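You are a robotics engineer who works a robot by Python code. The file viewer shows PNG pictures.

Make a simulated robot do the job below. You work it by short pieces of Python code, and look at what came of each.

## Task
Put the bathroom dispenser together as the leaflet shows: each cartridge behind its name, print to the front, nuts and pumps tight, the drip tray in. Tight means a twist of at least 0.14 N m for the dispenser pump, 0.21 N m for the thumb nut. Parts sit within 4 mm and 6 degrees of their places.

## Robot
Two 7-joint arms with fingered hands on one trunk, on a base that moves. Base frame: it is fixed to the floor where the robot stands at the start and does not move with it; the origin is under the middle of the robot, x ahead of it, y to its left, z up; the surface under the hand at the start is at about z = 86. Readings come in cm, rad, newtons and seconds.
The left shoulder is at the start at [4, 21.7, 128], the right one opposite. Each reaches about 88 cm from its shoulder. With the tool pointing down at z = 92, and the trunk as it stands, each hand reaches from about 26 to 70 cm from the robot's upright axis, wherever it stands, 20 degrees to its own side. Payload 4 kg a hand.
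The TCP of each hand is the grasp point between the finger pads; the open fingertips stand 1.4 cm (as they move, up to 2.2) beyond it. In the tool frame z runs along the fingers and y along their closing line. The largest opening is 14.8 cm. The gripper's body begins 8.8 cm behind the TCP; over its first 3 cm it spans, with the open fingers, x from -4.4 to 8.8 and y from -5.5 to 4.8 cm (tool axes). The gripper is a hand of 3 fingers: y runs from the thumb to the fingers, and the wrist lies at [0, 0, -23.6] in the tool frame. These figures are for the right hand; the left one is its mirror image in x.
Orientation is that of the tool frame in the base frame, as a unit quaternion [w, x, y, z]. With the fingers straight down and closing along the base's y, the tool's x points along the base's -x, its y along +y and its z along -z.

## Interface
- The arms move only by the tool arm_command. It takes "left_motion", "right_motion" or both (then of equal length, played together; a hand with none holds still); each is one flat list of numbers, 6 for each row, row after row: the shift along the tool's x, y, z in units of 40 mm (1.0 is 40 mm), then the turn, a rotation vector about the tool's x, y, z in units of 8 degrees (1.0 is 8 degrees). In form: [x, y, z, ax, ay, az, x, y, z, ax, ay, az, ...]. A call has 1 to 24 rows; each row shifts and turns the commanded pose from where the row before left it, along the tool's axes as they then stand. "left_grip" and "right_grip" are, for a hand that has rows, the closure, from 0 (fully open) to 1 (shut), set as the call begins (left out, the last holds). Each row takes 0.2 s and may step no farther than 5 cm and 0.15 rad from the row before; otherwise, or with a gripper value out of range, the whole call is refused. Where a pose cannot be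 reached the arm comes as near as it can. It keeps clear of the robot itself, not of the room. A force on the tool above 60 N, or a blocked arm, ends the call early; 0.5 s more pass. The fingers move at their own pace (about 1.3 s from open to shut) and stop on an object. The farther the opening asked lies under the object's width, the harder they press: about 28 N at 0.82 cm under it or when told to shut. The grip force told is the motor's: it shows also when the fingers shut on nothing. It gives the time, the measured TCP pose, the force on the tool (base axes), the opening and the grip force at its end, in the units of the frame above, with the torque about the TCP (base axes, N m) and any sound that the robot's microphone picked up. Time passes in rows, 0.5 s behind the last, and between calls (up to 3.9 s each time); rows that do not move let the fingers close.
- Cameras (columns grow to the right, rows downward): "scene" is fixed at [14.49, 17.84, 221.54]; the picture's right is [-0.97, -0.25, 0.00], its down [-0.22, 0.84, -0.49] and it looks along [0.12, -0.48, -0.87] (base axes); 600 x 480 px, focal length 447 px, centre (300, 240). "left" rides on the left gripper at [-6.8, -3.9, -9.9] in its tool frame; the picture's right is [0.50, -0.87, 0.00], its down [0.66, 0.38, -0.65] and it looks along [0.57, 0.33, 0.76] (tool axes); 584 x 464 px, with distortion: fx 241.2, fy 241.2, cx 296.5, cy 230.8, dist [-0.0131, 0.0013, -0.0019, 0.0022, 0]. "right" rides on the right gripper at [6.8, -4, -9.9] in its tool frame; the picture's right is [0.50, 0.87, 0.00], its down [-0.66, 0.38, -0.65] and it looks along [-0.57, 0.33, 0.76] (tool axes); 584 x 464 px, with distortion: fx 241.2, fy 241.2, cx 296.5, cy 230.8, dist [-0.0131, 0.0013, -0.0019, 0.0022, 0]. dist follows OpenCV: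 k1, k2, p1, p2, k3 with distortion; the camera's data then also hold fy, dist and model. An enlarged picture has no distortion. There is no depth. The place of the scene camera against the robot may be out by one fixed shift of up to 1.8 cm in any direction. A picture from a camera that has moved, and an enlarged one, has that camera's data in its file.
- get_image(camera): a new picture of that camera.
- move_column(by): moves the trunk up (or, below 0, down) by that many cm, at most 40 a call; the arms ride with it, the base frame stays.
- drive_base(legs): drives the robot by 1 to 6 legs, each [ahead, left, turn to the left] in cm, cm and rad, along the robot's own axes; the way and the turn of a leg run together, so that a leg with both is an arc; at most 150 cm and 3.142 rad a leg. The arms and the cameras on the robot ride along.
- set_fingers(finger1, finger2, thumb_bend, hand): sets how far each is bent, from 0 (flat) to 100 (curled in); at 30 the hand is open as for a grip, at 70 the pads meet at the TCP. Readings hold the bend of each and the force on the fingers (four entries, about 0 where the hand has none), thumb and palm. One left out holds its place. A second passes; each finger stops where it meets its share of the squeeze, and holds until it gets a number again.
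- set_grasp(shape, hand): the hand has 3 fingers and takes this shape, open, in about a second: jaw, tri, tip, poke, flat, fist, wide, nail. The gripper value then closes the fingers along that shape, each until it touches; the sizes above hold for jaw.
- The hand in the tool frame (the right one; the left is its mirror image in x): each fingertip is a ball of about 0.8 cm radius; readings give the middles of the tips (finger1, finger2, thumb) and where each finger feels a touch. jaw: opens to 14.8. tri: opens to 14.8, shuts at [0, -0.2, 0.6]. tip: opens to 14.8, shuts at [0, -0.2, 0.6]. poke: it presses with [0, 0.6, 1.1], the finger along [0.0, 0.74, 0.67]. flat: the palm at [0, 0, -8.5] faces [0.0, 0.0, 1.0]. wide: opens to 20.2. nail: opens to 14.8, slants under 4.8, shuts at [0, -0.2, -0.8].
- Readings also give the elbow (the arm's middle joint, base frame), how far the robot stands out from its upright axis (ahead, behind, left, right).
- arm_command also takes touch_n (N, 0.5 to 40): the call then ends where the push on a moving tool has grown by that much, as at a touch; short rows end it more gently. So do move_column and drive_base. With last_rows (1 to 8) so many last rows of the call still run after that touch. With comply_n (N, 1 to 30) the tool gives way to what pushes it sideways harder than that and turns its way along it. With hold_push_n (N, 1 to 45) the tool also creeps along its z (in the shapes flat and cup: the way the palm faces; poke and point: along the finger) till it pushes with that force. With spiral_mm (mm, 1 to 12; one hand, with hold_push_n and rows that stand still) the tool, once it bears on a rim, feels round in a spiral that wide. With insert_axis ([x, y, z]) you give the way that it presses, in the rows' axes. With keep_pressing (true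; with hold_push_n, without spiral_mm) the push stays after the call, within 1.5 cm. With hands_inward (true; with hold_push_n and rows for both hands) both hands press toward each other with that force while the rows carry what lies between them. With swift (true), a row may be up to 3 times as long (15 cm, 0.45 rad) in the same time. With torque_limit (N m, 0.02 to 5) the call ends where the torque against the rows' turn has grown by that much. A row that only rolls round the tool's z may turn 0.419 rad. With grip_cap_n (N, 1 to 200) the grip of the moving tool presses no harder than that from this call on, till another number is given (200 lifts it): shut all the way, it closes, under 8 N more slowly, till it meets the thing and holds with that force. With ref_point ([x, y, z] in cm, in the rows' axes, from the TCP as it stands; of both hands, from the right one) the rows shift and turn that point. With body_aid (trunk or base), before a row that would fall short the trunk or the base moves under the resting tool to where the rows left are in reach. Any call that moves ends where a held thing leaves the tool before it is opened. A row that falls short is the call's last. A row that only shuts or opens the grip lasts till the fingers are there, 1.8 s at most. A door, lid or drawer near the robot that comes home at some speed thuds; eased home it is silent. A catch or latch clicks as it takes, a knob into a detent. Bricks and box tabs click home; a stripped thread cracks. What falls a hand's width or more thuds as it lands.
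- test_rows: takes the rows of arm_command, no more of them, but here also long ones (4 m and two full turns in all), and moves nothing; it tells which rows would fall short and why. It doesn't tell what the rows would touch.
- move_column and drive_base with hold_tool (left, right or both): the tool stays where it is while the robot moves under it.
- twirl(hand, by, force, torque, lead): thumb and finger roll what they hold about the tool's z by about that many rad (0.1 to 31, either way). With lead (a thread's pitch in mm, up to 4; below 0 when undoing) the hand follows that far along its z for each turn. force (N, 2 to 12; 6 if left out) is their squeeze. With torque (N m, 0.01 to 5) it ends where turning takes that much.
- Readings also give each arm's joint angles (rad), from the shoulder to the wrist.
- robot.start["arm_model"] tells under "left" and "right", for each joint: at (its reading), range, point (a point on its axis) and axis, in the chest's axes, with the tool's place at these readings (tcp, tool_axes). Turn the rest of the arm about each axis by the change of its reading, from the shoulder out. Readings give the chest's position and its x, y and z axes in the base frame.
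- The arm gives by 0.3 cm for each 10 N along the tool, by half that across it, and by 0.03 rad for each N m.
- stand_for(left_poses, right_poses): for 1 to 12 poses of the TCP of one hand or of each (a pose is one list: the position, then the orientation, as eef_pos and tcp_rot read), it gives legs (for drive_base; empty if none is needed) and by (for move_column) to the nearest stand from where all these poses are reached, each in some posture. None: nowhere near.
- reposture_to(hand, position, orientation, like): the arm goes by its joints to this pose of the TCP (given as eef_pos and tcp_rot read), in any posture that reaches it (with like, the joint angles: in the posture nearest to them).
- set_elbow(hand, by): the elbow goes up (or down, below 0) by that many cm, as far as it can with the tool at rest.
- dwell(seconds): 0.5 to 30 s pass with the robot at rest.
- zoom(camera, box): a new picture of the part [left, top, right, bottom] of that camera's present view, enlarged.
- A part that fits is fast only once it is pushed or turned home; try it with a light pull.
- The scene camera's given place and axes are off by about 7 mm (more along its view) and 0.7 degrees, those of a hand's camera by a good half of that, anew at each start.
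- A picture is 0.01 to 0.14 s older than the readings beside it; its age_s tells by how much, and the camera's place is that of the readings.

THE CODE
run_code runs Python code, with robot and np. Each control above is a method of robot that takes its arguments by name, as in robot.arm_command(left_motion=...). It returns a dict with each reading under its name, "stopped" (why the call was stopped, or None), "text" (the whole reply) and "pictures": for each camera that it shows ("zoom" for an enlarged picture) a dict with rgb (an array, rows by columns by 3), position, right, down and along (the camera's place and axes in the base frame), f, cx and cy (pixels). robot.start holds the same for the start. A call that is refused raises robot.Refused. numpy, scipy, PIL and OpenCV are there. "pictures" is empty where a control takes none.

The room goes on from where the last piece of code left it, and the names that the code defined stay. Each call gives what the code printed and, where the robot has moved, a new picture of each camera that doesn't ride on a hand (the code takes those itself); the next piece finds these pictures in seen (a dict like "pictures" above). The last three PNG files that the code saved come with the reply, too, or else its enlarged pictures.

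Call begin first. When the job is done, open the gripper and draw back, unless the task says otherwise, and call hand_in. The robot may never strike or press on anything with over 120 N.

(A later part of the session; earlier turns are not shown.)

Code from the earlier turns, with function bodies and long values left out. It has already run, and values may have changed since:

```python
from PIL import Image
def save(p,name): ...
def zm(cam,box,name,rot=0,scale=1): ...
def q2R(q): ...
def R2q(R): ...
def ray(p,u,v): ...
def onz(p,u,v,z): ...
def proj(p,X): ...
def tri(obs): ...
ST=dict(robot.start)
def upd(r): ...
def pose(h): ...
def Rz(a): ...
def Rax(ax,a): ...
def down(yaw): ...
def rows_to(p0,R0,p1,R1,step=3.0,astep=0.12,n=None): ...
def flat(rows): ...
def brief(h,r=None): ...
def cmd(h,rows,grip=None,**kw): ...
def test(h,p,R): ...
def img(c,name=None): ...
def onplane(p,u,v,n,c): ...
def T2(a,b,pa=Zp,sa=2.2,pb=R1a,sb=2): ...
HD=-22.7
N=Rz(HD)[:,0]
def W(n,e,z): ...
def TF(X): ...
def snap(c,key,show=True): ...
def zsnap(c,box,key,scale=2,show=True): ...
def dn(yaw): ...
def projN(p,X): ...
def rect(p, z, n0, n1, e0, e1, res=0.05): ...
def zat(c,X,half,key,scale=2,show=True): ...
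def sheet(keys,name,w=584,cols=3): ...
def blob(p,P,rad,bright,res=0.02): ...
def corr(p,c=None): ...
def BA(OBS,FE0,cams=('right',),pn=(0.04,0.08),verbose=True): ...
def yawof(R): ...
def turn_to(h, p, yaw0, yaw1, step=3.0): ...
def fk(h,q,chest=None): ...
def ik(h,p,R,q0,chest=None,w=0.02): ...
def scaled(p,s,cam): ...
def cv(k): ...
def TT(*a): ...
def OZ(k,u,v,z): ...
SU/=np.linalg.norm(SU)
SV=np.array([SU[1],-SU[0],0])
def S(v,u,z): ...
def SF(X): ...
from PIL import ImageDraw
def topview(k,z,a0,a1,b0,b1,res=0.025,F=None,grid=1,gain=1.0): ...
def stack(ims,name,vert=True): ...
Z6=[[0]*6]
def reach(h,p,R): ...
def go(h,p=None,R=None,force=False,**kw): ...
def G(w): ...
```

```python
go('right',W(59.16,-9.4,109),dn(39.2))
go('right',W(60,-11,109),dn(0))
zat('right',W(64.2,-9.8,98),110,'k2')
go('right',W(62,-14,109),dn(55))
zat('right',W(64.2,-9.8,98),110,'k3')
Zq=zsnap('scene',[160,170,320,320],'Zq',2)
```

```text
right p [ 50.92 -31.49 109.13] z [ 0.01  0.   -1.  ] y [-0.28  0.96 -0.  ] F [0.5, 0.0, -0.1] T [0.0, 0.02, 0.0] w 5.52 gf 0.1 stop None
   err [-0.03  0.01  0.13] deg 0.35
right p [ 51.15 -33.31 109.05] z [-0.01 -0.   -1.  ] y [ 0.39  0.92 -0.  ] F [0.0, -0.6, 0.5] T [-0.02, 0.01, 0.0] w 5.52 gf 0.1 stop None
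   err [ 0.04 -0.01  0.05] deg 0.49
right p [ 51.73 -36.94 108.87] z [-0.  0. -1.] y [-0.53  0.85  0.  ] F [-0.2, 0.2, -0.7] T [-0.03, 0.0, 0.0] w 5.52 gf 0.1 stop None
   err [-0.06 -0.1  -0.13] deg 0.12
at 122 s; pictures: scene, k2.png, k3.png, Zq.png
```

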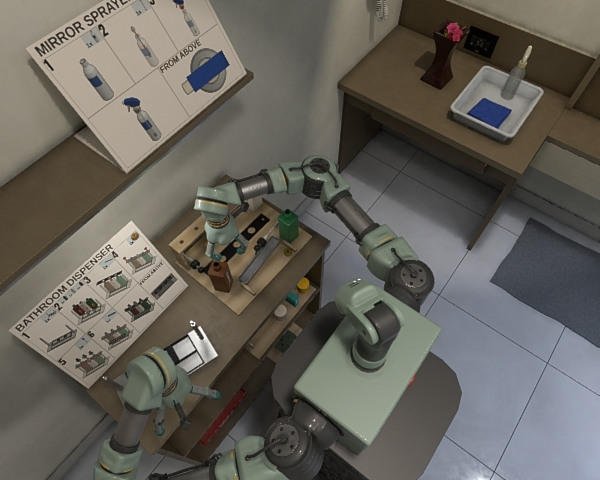

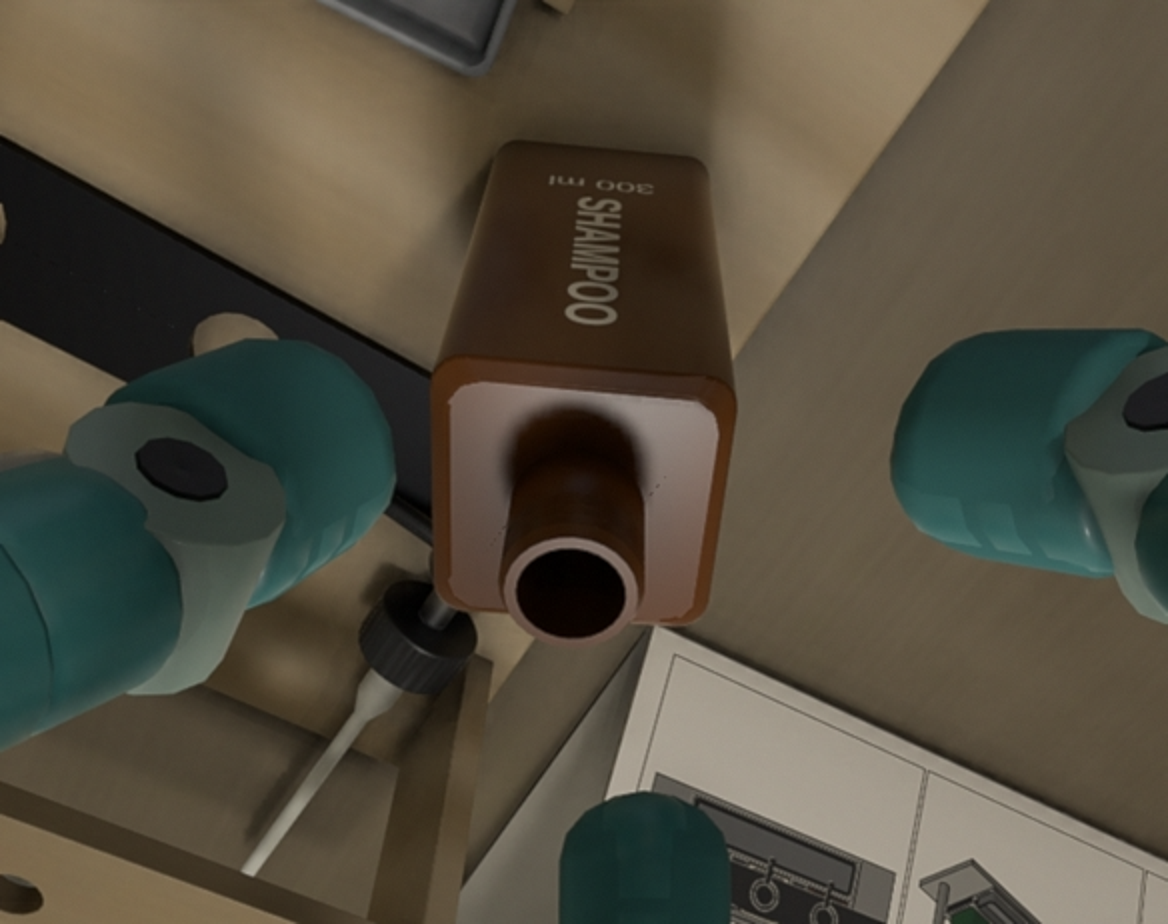

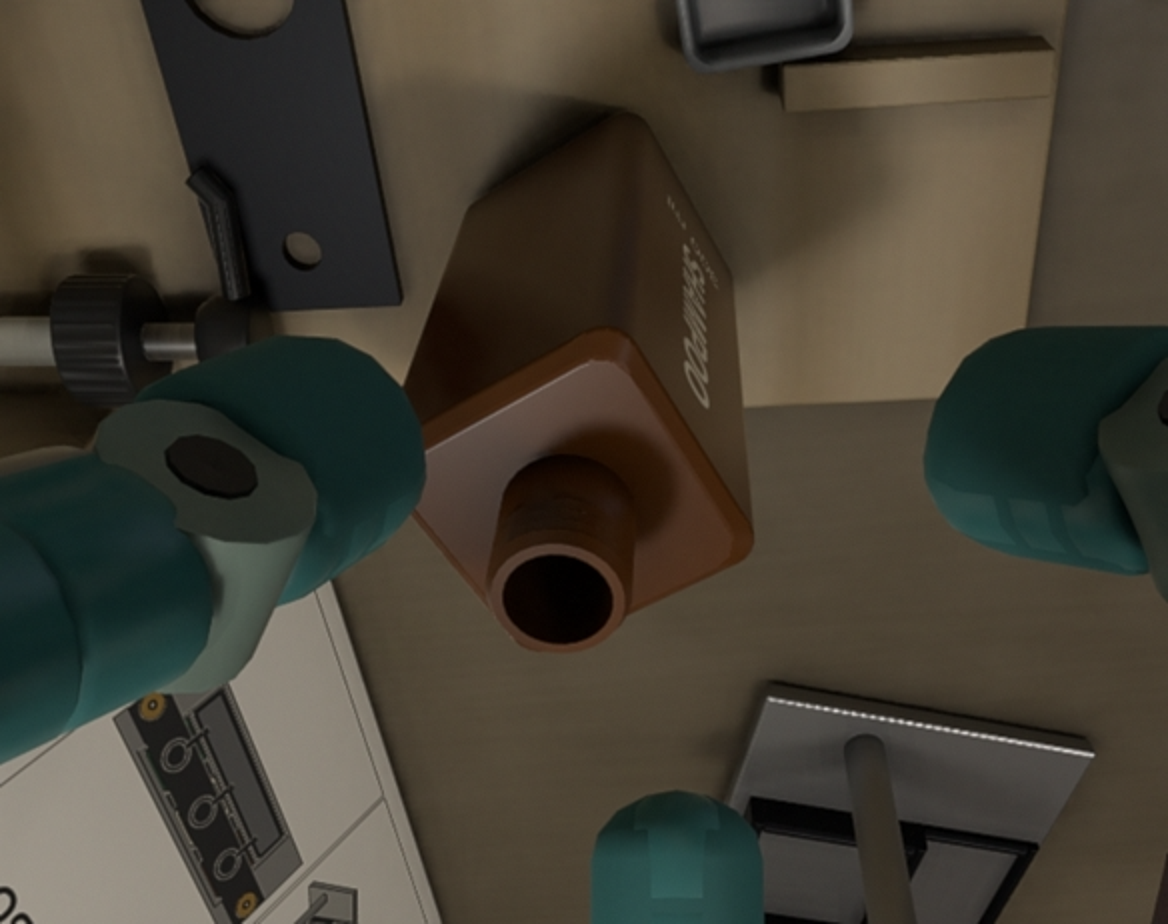

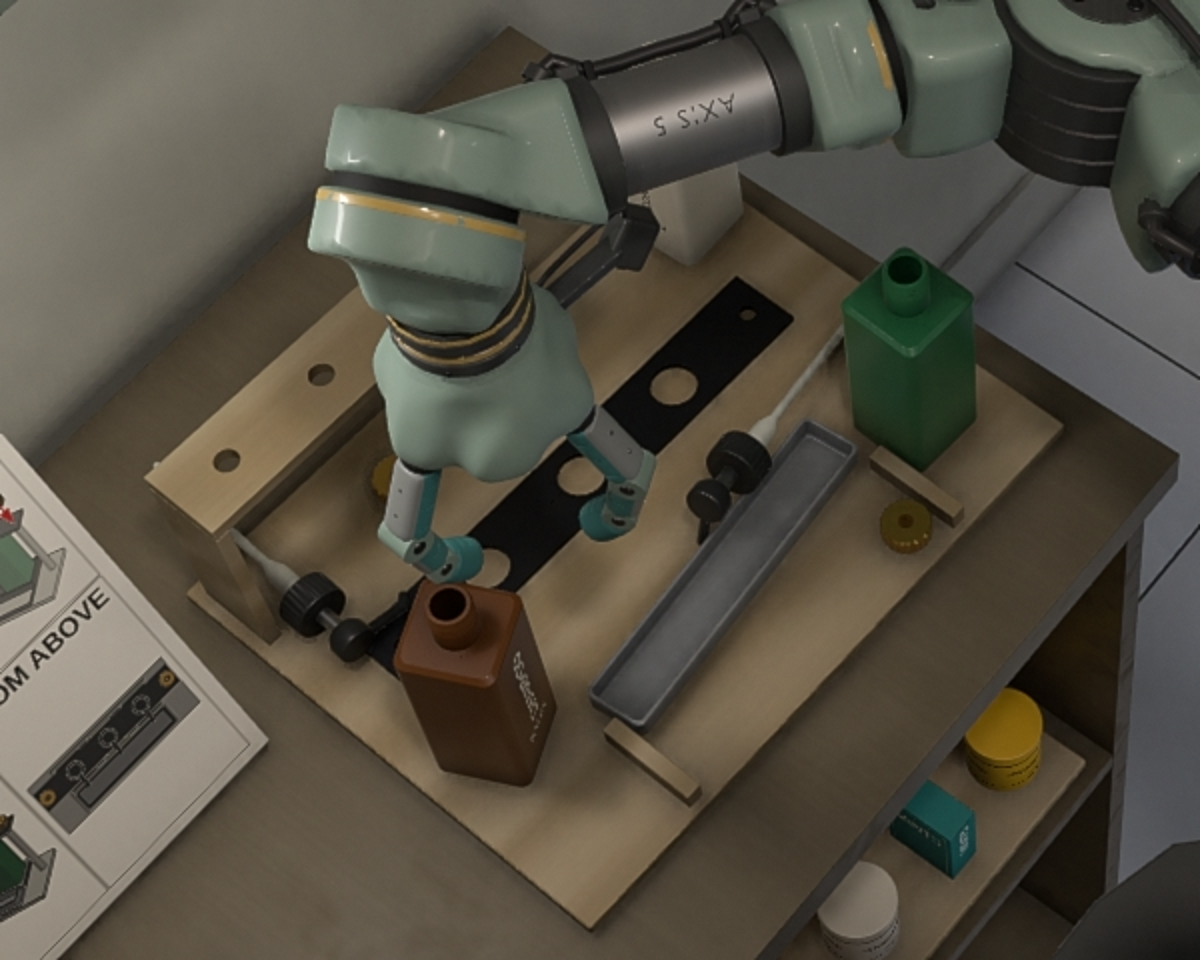

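```python
X,er=TT(('k2',571,591),('k3',558,598),('Zq',448,602)); print(X,er)
def ang(k,a,b,z):
    d=OZ(k,*b,z)-OZ(k,*a,z); return np.degrees(np.arctan2(d[1],d[0]))
print(ang('k2',(460,356),(712,376),99.1),ang('k2',(525,140),(690,157),87.1),ang('k3',(425,423),(592,329),99.1),ang('k3',(634,340),(750,528),99.1))
BRN=X.copy()
go('right',W(X[0],X[1],109),dn(39.2))
go('right',W(X[0],X[1],104.5),dn(39.2))
zat('right',W(X[0],X[1],101),110,'k1',1.5)
print(proj(cv('k1'),W(*X)))
```

```text
[ 64.29  -9.97 102.16] [0.1  0.12 0.04]
114.81665787390564 114.06147768730818 -155.32796172953746 114.01040985718558
right p [ 55.52 -34.02 108.99] z [ 0.   -0.01 -1.  ] y [-0.28  0.96 -0.01] F [0.2, 0.0, -0.3] T [0.0, -0.02, 0.0] w 5.52 gf 0.1 stop None
   err [ 0.06 -0.01 -0.01] deg 0.59
right p [ 55.57 -34.03 104.61] z [-0.  0. -1.] y [-0.28  0.96  0.  ] F [0.5, -1.2, -0.2] T [0.01, 0.03, -0.05] w 5.52 gf 0.0 stop None
   err [ 0.11 -0.02  0.11] deg 0.31
[443.59 388.92]
at 124 s; pictures: scene, k1.png
```

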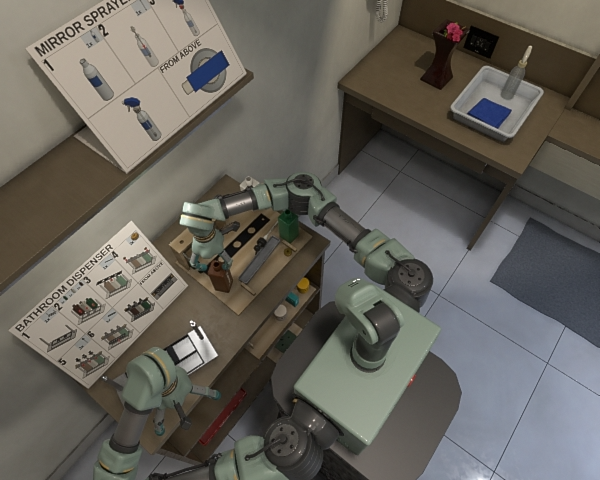

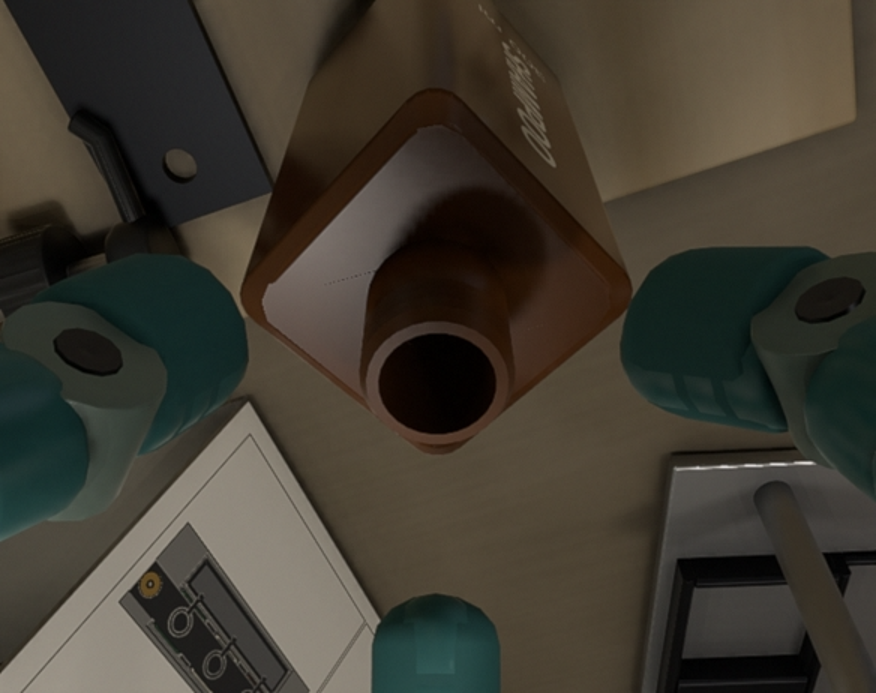

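```python
X=OZ('k1',437,384,102.0); print(X)
def fing(h):
    print({k[len(h)+1:]:v for k,v in ST.items() if k.startswith(h+'_') and any(s in k for s in ('bend','finger forces','fingertips','touch')) })
def upd(r):
    for k in [k for k in ST if 'touch' in k or 'sound' in k]: ST.pop(k)
    for k,v in r.items():
        if k not in('pictures',): ST[k]=v
    return r
go('right',W(X[0],X[1],101.6),dn(39.2),step=1,touch_n=4)
r=cmd('right',Z6*2,G(3.2))
r=cmd('right',Z6*4,1.0,grip_cap_n=15); print(r['text'])
```

```text
[ 64.39  -9.99 102.  ]
right p [ 55.45 -33.88 101.53] z [-0.  0. -1.] y [-0.28  0.96  0.  ] F [0.1, 1.0, -0.2] T [0.0, 0.01, -0.01] w 5.52 gf 0.0 stop None
   err [-0.09  0.18 -0.07] deg 0.31
time: 128.7
left_eef_pos: [47.89, 6.05, 111.93]
left_tcp_rot: [-0.002, 0.994, -0.112, -0.001]
left_force: [0.0, 0.2, 0.6]
left_mean force: [0.08, -0.01, 0.2]
left_ft_torque: [0.02, 0.01, 0.02]
left_grip_width: 14.81
left_finger_force: 0.0
left_shape: jaw
left_bend: [30.0, 30.0, 30.0]
left_finger forces: [0.0, 0.0, 0.0, 0.0, 0.0, 0.0]
left_fingertips: [[-7.06, 4.09, 0.53], [7.05, 4.12, 0.61], [-0.02, -8.21, 0.65]]
left_joint angles: [1.192, 0.979, -0.761, 2.365, -2.677, 2.876, 1.782]
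left_elbow: [48.68, 30.39, 122.21]
right_eef_pos: [55.44, -33.88, 101.51]
right_tcp_rot: [-0.001, -0.142, 0.99, 0.002]
right_force: [-0.7, -0.1, -0.5]
right_mean force: [-0.01, -0.08, -0.01]
right_ft_torque: [-0.01, 0.01, 0.03]
right_grip_width: 1.95
right_finger_force: 15.0
right_shape: jaw
right_bend: [65.0, 66.0, 65.0]
right_finger forces: [12.8, 12.8, 0.1, 0.1, 12.5, 0.1]
right_fingertips: [[1.49, 0.79, 0.5], [-1.37, 0.84, 0.5], [0.03, -1.64, 0.53]]
right_touch: [[1.13, 0.49, 0.52], [-0.88, 0.54, 0.52], [0.08, -1.03, 0.47]]
right_joint angles: [1.456, 0.281, -1.463, 1.351, -2.34, 1.974, 1.299]
right_elbow: [31.23, -48.59, 124.79]
right joints allow a turn about the tool's z of: [1.92, -4.363]
trunk travel left (down, up): [-45.5, 5.0]
robot x, y, heading: [6.09, -6.61, -0.397]
stands out: [62.2, 27.6, 58.4, 35.7]
chest position: [6.33, -6.88, 128.21]
chest axes: [[0.9225, -0.3859, -0.0046], [0.3859, 0.9225, -0.0011], [0.0047, -0.0007, 1.0]]
at 129 s; pictures: scene
```

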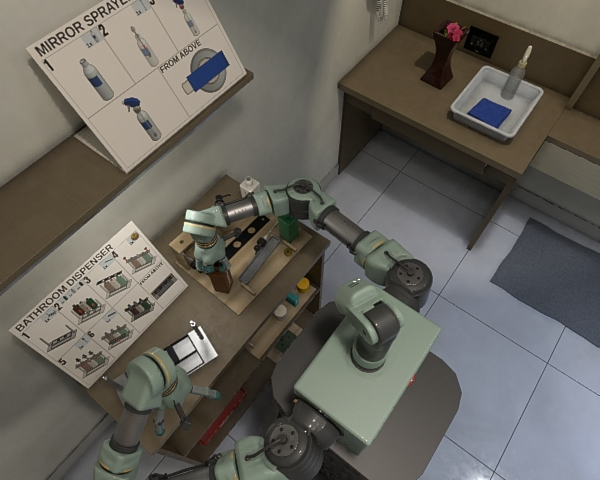

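```python
GP=pose('right')
def tz(h,P,half,key,scale=1.5,show=True):
    t,R=pose(h); return zat(h,t+R@np.array(P,float),half,key,scale,show)
tz('right',[0,0,5],110,'m0',1,False)
p,R=pose('right'); go('right',p+[0,0,3],dn(39.2),step=0.8)
r=upd(robot.dwell(seconds=1)); print(ST['right_mean force']); fing('right')
tz('right',[0,0,5],110,'m1',1,False); sheet(['m0','m1'],'s.png',584,2)
```

```text
right p [ 55.4  -33.91 104.53] z [ 0. -0. -1.] y [-0.29  0.96 -0.  ] F [-0.2, 0.9, 0.3] T [-0.01, 0.0, 0.01] w 1.95 gf 15.1 stop None
   err [-0.04 -0.03  0.02] deg 0.57
[-0.11, -0.03, -0.24]
{'bend': [65.0, 66.0, 65.0], 'finger forces': [13.7, 12.2, 0.0, 0.1, 13.5, 0.0], 'fingertips': [[1.49, 0.79, 0.5], [-1.37, 0.84, 0.5], [0.03, -1.64, 0.53]], 'touch': [[1.14, 0.48, 0.51], [-0.98, 0.56, 0.49], [0.03, -1.04, 0.47]]}
at 131 s; pictures: scene, s.png
```

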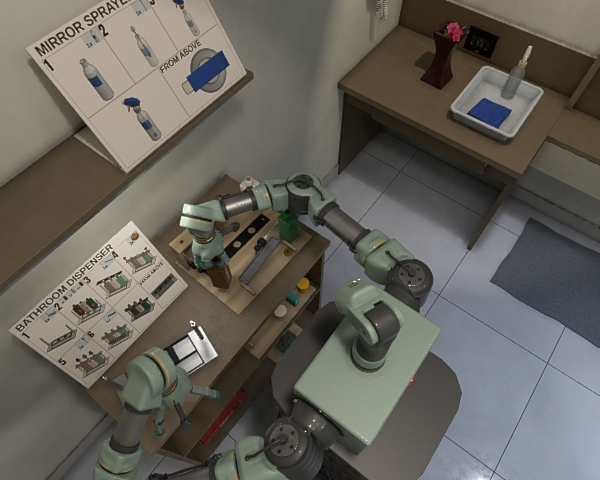

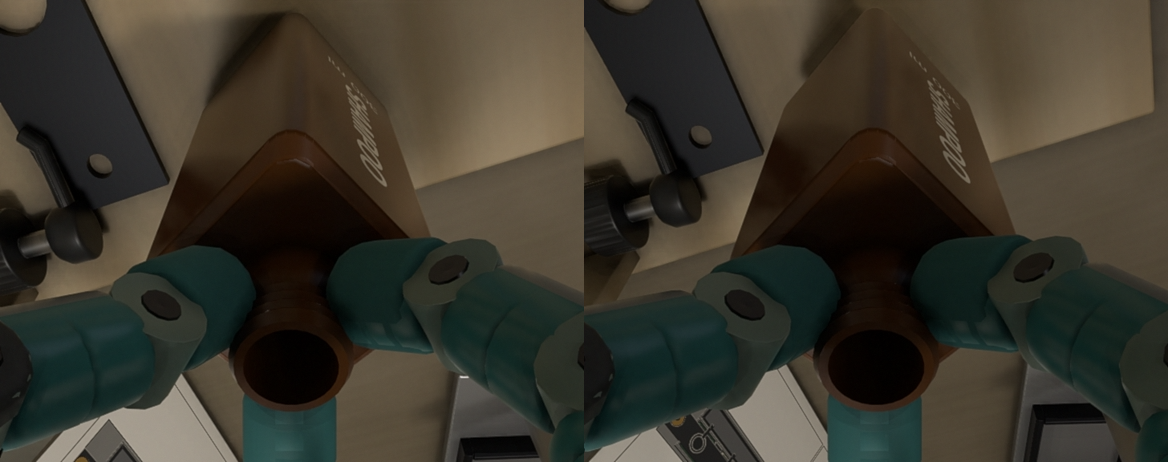

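```python
p,R=pose('right'); go('right',[p[0],p[1],112],dn(39.2),step=2)
go('right',W(54,-10,120),dn(-3.4))
def base():
    x,y,h=ST['robot x, y, heading']; return np.array([*TF(np.array([x,y,0]))[:2],np.degrees(h)-HD])
def drive_to(n,e,hd=0):
    b=base(); d=Rz(-b[2])@np.array([n-b[0],e-b[1],0])
    r=upd(robot.drive_base(legs=[[float(d[0]),float(d[1]),float(np.radians(hd-b[2]))]])); print('base',base(),r['stopped'],ST['stands out']); return r
drive_to(12,16)
brief('right'); brief('left')
print(reach('right',S(0,7.4,104),dn(-3.4))[1])
```

```text
right p [ 55.31 -33.98 111.9 ] z [ 0.01 -0.   -1.  ] y [-0.28  0.96 -0.  ] F [-0.4, -0.5, 0.0] T [0.02, 0.0, -0.01] w 2.0 gf 14.4 stop None
   err [-0.1  -0.09 -0.1 ] deg 0.37
right p [ 46.07 -30.04 120.23] z [ 0.  0. -1.] y [0.44 0.9  0.  ] F [-0.8, -1.3, -0.9] T [-0.02, -0.01, -0.03] w 2.0 gf 15.5 stop None
   err [0.11 0.02 0.23] deg 0.41
base [11.64 15.65 -0.1 ] None [51.8, 27.6, 58.3, 38.4]
right p [ 56.98 -13.36 120.11] z [ 0.  0. -1.] y [0.44 0.9  0.  ] F [-0.4, 0.1, -0.6] T [0.01, 0.02, 0.0] w 2.0 gf 14.5 stop None
left p [ 59.01  22.67 111.84] z [ 0.  0. -1.] y [-0.22 -0.98 -0.  ] F [0.8, 0.4, 0.3] T [-0.03, -0.02, 0.0] w 14.81 gf 0.1 stop None
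every row is in reach
right fingertips at the last pose, as now bent (base frame): [[69.0, 2.1, 103.6], [71.6, 0.8, 103.6], [69.3, -0.7, 103.6]]
at 137 s; pictures: scene
```

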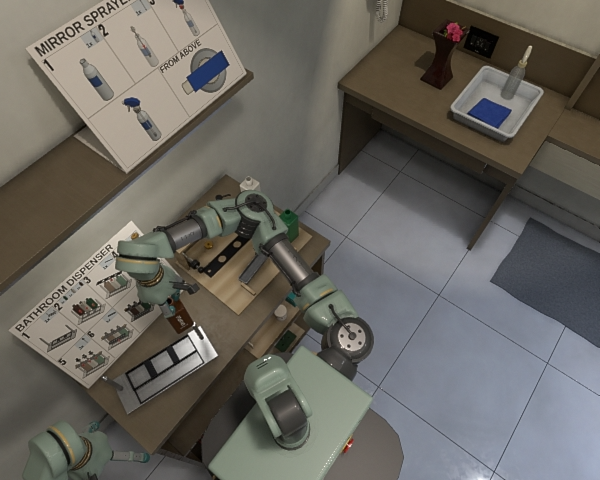

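```python
go('right',S(0,4,118),dn(-3.4))
go('right',S(0,7.4,112),dn(-3.4))
go('right',S(0,7.4,105.0),dn(-3.4),step=2)
go('left',W(47,42,102),dn(180))
def draw(k,polys,name=None,col=(255,0,0)):
    p=cv(k); I=Image.fromarray(np.asarray(p['rgb']).astype(np.uint8)); dr=ImageDraw.Draw(I)
    for pl in polys:
        c=col
        if isinstance(pl,tuple): pl,c=pl
        uv,_=projN(p,np.array(pl)); dr.line([tuple(x) for x in uv],fill=c,width=1)
    I.save(name or k+'.png')
def sq(F,v,u,z,hv,hu): return [F(v+a*hv,u+b*hu,z) for a,b in [(1,1),(1,-1),(-1,-1),(-1,1),(1,1)]]
def circ(c,r,ax=(0,0,1)):
    ax=np.array(ax,float); ax/=np.linalg.norm(ax); a=np.cross(ax,[1,0.1,0]); a/=np.linalg.norm(a); b=np.cross(ax,a)
    return [c+r*(np.cos(t)*a+np.sin(t)*b) for t in np.linspace(0,2*np.pi,40)]
def look_bottle(u):
    t=SF(pose('right')[0]); print('tcp',t)
    for c in ['right','left']:
        zat(c,S(-1,u,89.5),55 if c=='left' else 70,'v'+c,2,False)
        draw('v'+c,[sq(S,0,u,88.4,2.75,2.75),(sq(S,0,u,t[2]-14.6,2.5,2.5),(0,255,0))])
look_bottle(7.4)
```

```text
right p [ 67.67  -1.96 118.12] z [ 0.  0. -1.] y [0.44 0.9  0.  ] F [-0.8, -0.3, 0.0] T [-0.02, -0.03, 0.01] w 2.0 gf 15.2 stop None
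   err [0.01 0.02 0.12] deg 0.25
right p [ 70.05   0.57 112.15] z [-0.  0. -1.] y [ 0.43  0.9  -0.  ] F [-1.2, -0.8, -0.3] T [-0.03, -0.01, -0.02] w 2.03 gf 14.7 stop None
   err [ 0.16 -0.01  0.15] deg 0.41
right p [ 69.85   0.8  104.79] z [ 0.  0. -1.] y [0.44 0.9  0.  ] F [0.2, -0.2, -0.1] T [0.01, -0.01, -0.02] w 2.03 gf 14.5 stop None
   err [-0.04  0.22 -0.21] deg 0.29
left p [ 59.46  20.42 101.92] z [-0. -0. -1.] y [-0.38 -0.92  0.  ] F [1.1, 0.0, -0.2] T [-0.01, 0.02, 0.01] w 14.81 gf 0.0 stop None
   err [-0.11 -0.19 -0.08] deg 0.35
tcp [ -0.17   7.51 104.82]
at 144 s; pictures: scene, vright.png, vleft.png
```

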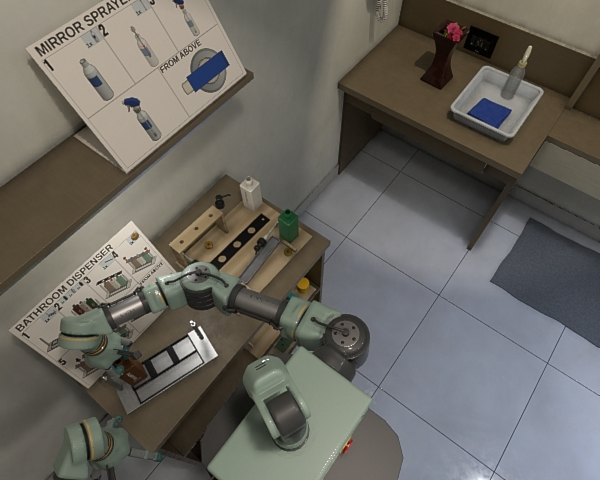

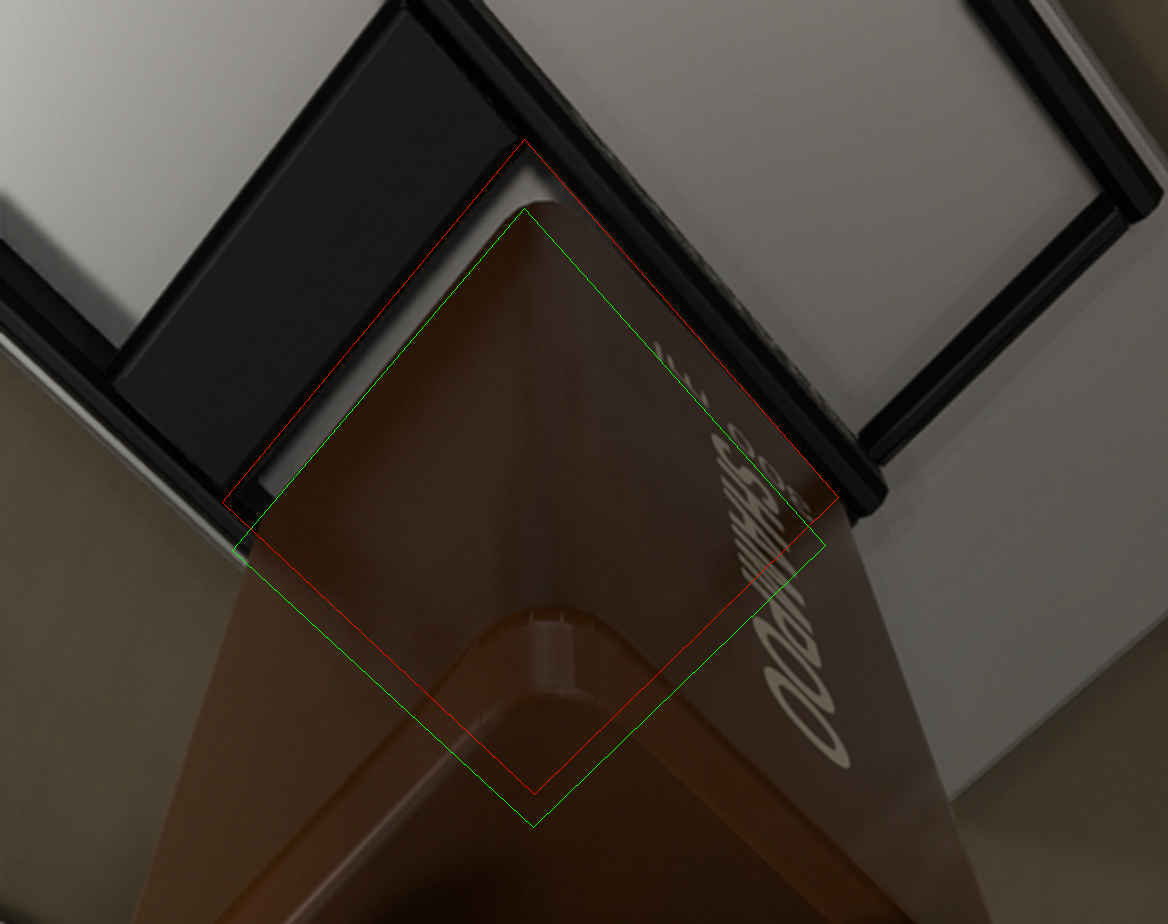

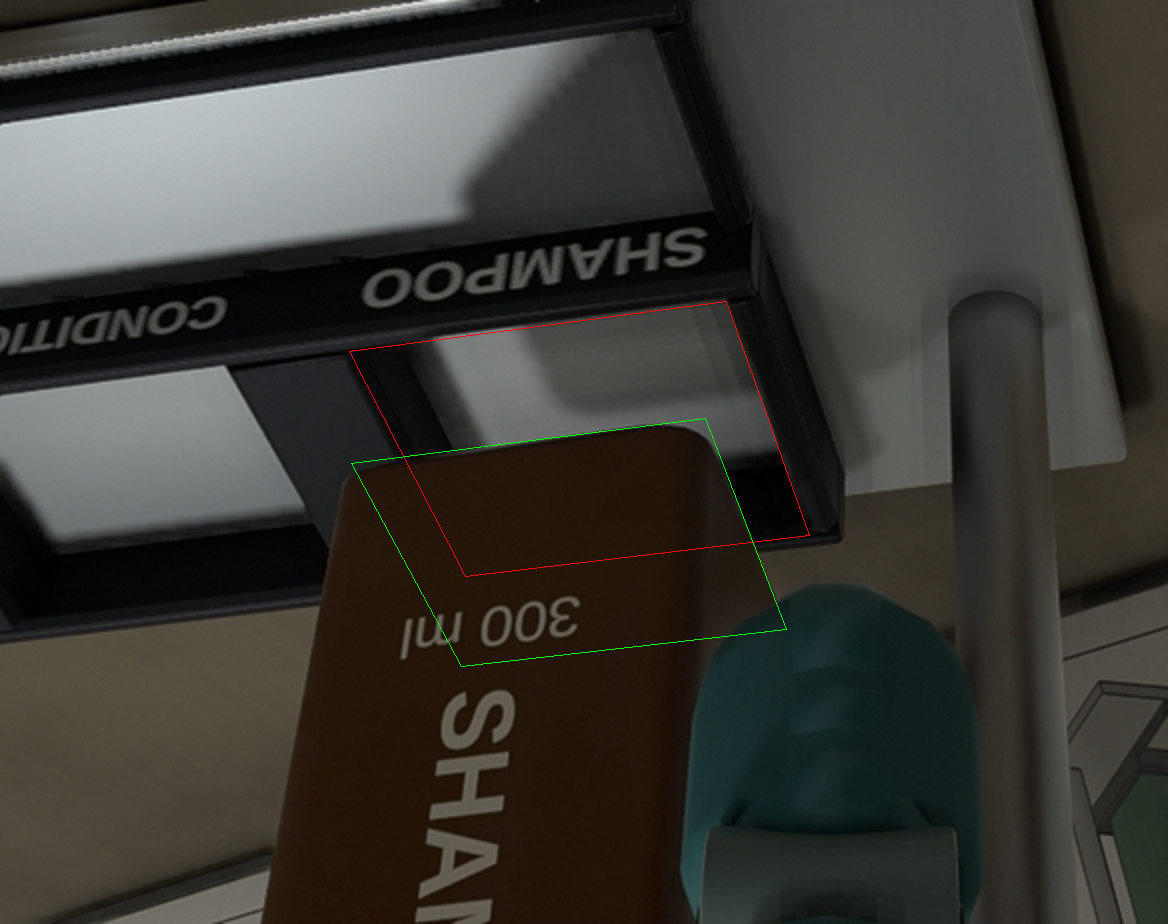

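```python
def rel(h,d,step=0.5,Rw=None,grip=None,**kw):
    p0,R0=pose(h); R1=R0 if Rw is None else Rw@R0
    rows=rows_to(p0,R0,p0+np.array(d,float),R1,step,0.06)
    for i in range(0,len(rows),24):
        r=cmd(h,rows[i:i+24],grip,**kw)
        if r['stopped']: break
    p1,_=pose(h); print(h,'S',SF(p1),'T',TF(p1),'moved',p1-p0,'F',ST[h+'_force'],'stop',r['stopped']); return r
UP=np.array([0,0,1.])
rel('right',SV*0.28-UP*1.2)
look_bottle(7.4)
```

```text
right S [  0.11   7.53 103.68] T [ 64.4   27.6  103.68] moved [ 0.22 -0.17 -1.14] F [-0.5, 0.1, 0.5] stop None
tcp [  0.11   7.53 103.68]
at 145 s; pictures: scene, vright.png, vleft.png
```

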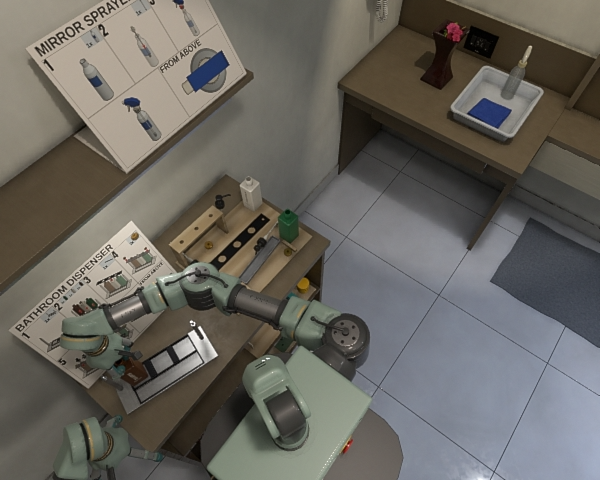

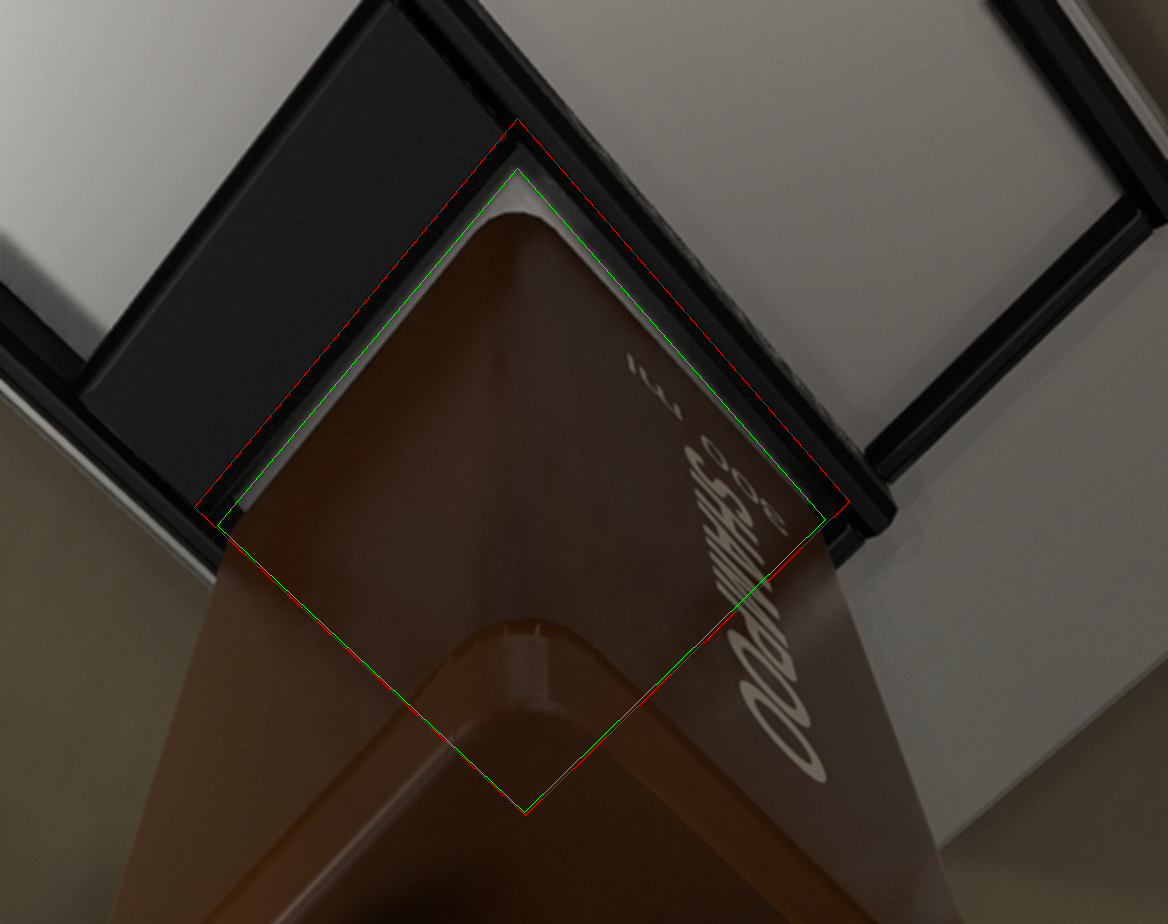

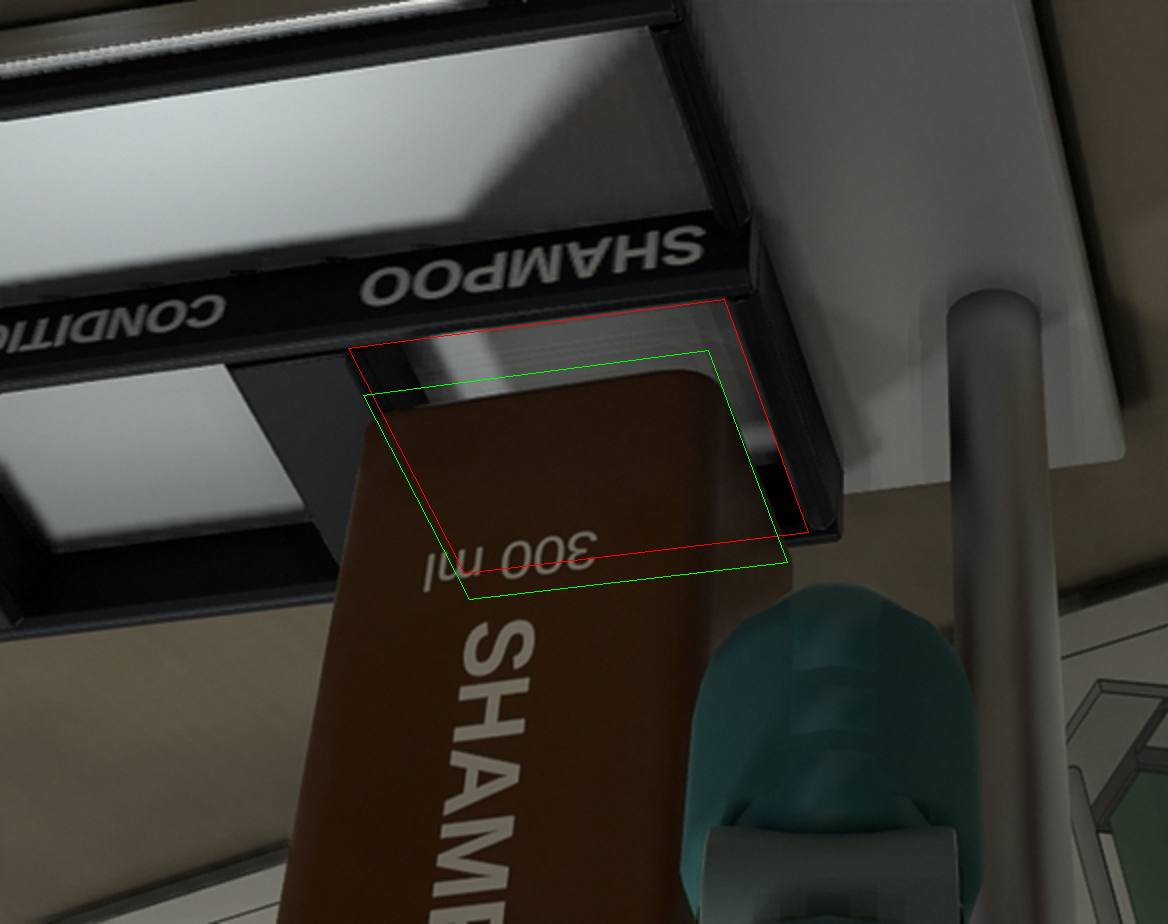

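```python
rel('right',-SU*0.08-SV*0.04-UP*0.3)
r=rel('right',-UP*2.3,step=0.2,touch_n=3)
fing('right')
look_bottle(7.4)
```

```text
right S [  0.05   7.41 103.41] T [ 64.31  27.51 103.41] moved [-0.12 -0.05 -0.27] F [0.0, -0.3, -0.5] stop None
right S [  0.18   7.45 101.57] T [ 64.44  27.5  101.57] moved [ 0.12 -0.06 -1.84] F [-0.2, -0.2, 0.4] stop stopped in row 12 (right hand): the force on the tool changed by as much as was asked; the commanded pose now lies on the row's line, as far along as the tool got
{'bend': [65.0, 66.0, 65.0], 'finger forces': [14.8, 11.8, 0.0, 0.0, 13.4, 0.0], 'fingertips': [[1.52, 0.74, 0.44], [-1.36, 0.78, 0.51], [0.03, -1.64, 0.53]], 'touch': [[1.07, 0.51, 0.5], [-0.89, 0.6, 0.47], [0.11, -1.05, 0.56]]}
tcp [  0.18   7.45 101.57]
at 149 s; pictures: scene, vright.png, vleft.png
```

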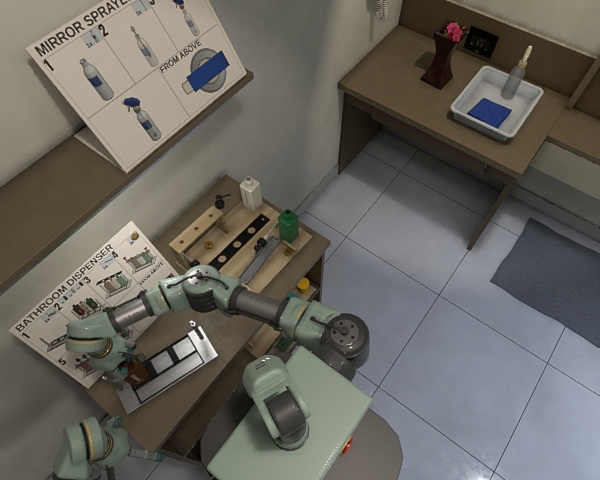

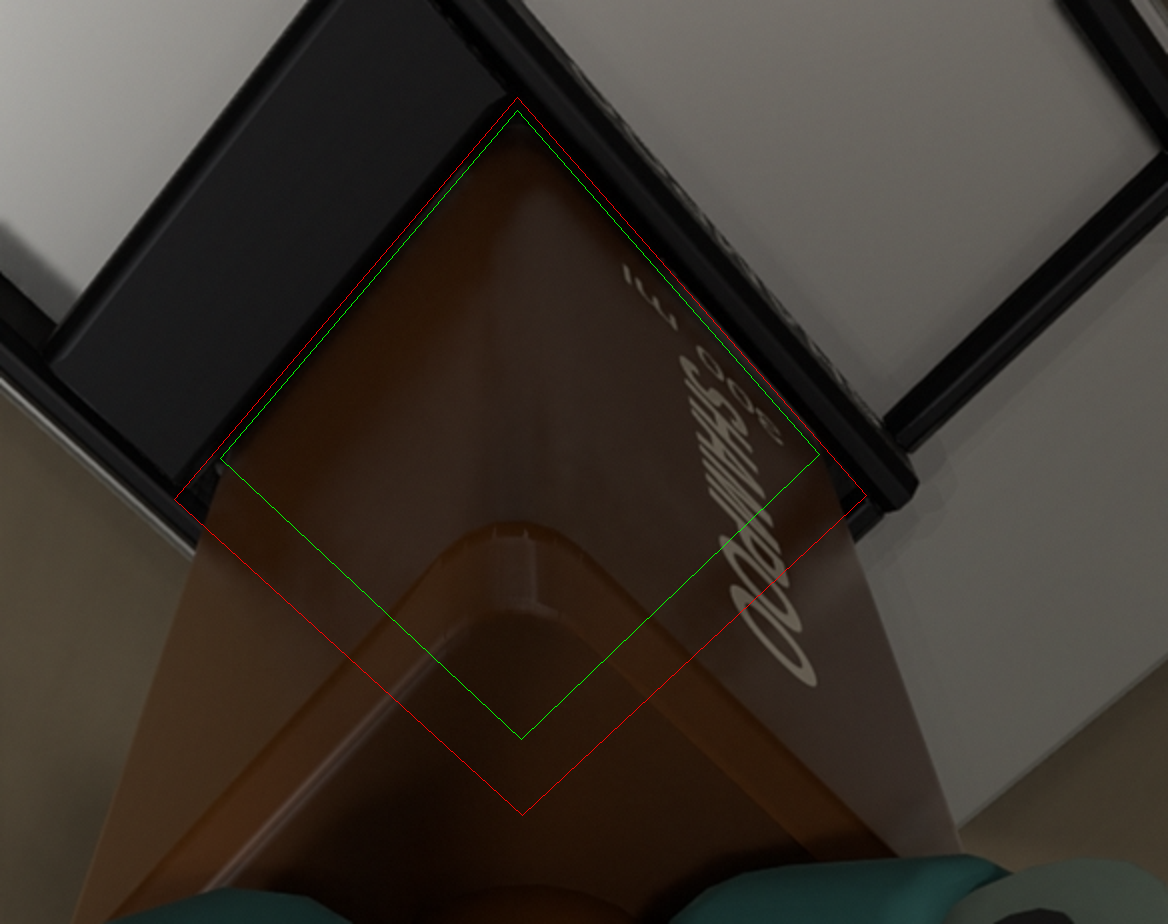

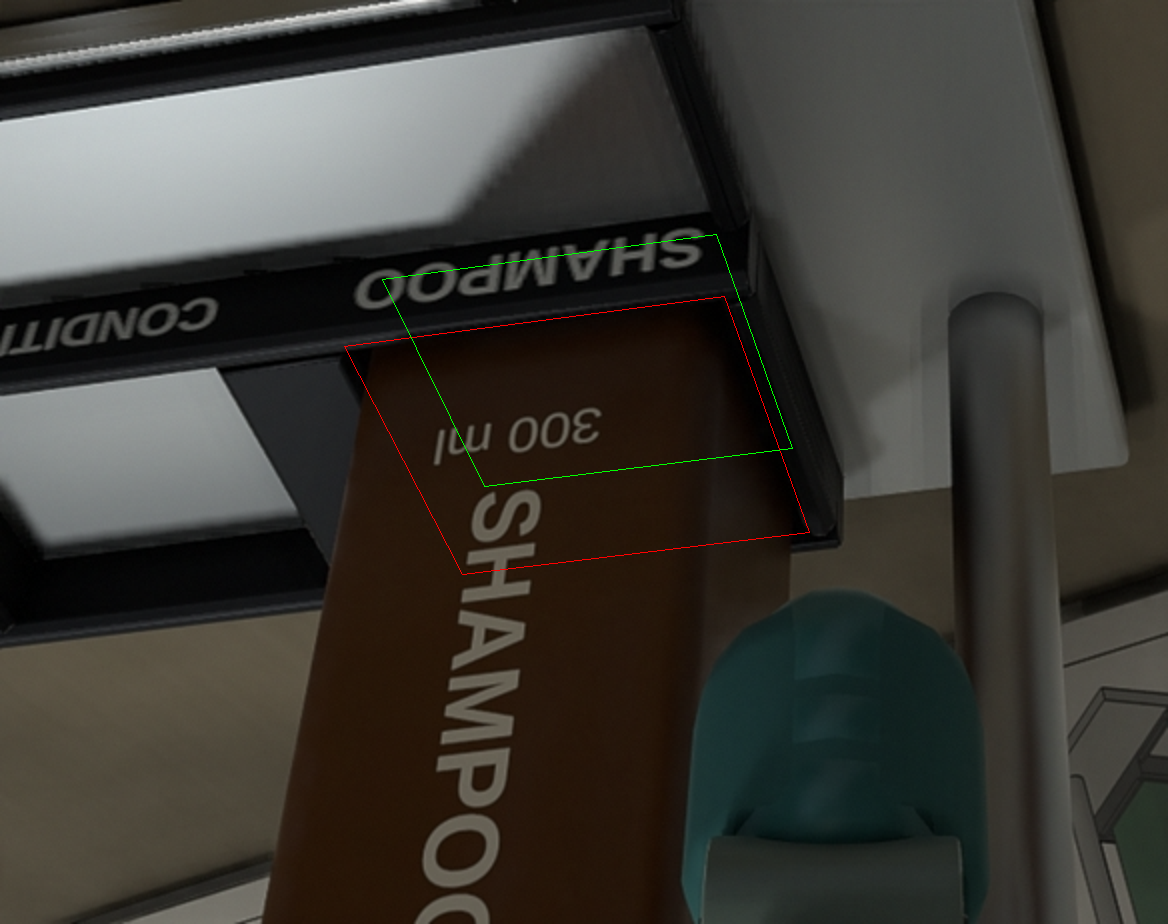

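```python
cmd('right',Z6*3,G(3.6))
rel('right',UP*6,step=1.5)
zat('right',S(0,7.4,101),90,'n1',2,False); draw('n1',[circ(S(0,7.4,102.1),0.9),circ(S(0,13.5,101.45),0.35)])
go('left',W(46,42,112),dn(190))
go('right',W(56,6,116),dn(0))
drive_to(12,-12)
brief('right'); print(TF(pose('right')[0]),TF(pose('left')[0]))
```

```text
right S [ -0.08   7.41 107.51] T [ 64.18  27.54 107.51] moved [-0.21  0.13  5.99] F [0.2, 0.2, 0.2] stop None
left p [ 58.61  20.95 112.14] z [-0.  0. -1.] y [-0.22 -0.98 -0.  ] F [0.3, -0.1, 0.1] T [0.01, 0.01, -0.03] w 14.81 gf 0.1 stop None
   err [-0.03 -0.04  0.14] deg 0.27
right p [ 54.11 -16.21 115.78] z [ 0.01 -0.01 -1.  ] y [ 0.39  0.92 -0.  ] F [0.4, 0.3, -0.8] T [0.01, -0.03, 0.02] w 3.7 gf 0.1 stop None
   err [ 0.13 -0.13 -0.22] deg 0.68
base [ 11.76 -12.98   0.01] None [50.7, 27.6, 58.1, 42.8]
right p [ 43.69 -42.36 115.97] z [ 0. -0. -1.] y [ 0.38  0.92 -0.  ] F [0.2, 0.7, 0.2] T [0.0, -0.01, -0.01] w 3.7 gf 0.1 stop None
[ 56.65 -22.22 115.97] [ 46.44  13.57 112.17]
at 158 s; pictures: scene, n1.png
```

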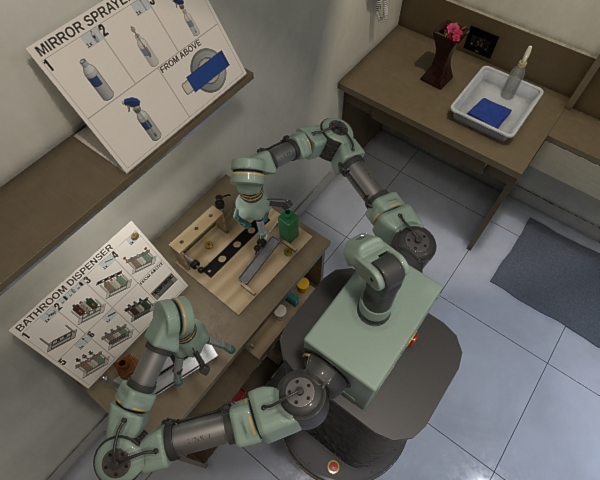

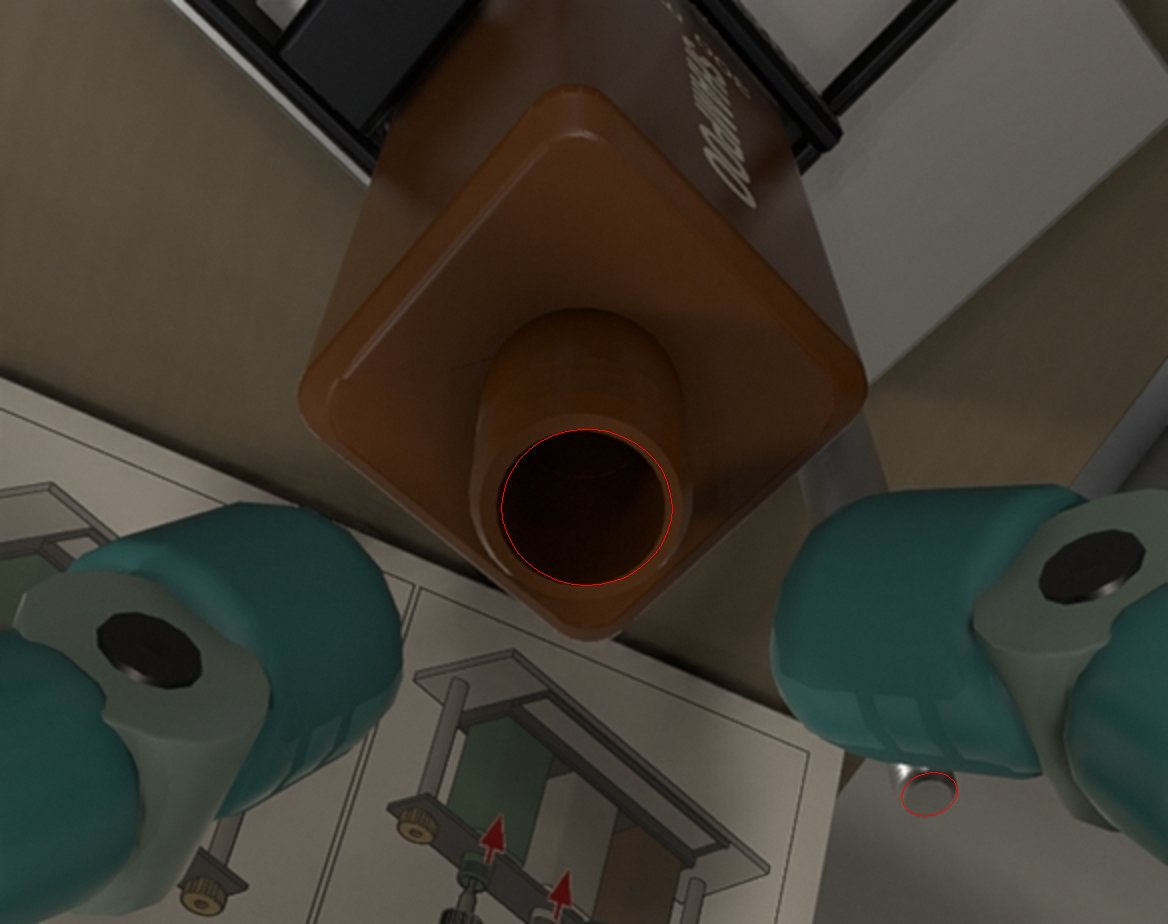

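```python
def turn_to(h,p,yaw0,yaw1,step=3.0):
    p0,_=pose(h); n=max(1,int(np.ceil(abs(yaw1-yaw0)/120)))
    for i in range(1,n+1):
        r=go(h,p0+(np.array(p)-p0)*i/n,dn(yaw0+(yaw1-yaw0)*i/n),step=step,astep=0.145,quiet=i<n)
        if r['stopped'] or 'out of reach' in r['text']: raise RuntimeError(r['text'])
    return r
cmd('right',Z6,G(5.5))
turn_to('right',W(58.68,-37.95,112),0,191.4)
go('right',W(58.68,-37.95,104.8),dn(191.4))
zat('right',W(58.68,-37.95,100),110,'k1',1.5,False); draw('k1',[circ(W(58.68,-37.95,102),0.9)])
print(ST['right_joint angles'])
```

```text
right p [ 39.59 -57.59 112.07] z [-0.  0. -1.] y [-0.2  -0.98  0.  ] F [0.6, 0.8, -0.1] T [0.03, 0.02, -0.02] w 5.71 gf 0.0 stop None
   err [0.1  0.07 0.07] deg 0.29
right p [ 39.38 -57.6  104.51] z [ 0.  0. -1.] y [-0.2  -0.98 -0.  ] F [0.0, 0.2, -0.6] T [-0.01, -0.01, -0.01] w 5.71 gf 0.1 stop None
   err [-0.11  0.06 -0.29] deg 0.29
[1.789, 0.873, -1.85, 1.93, -1.995, 1.695, -1.246]
at 166 s; pictures: scene, k1.png
```

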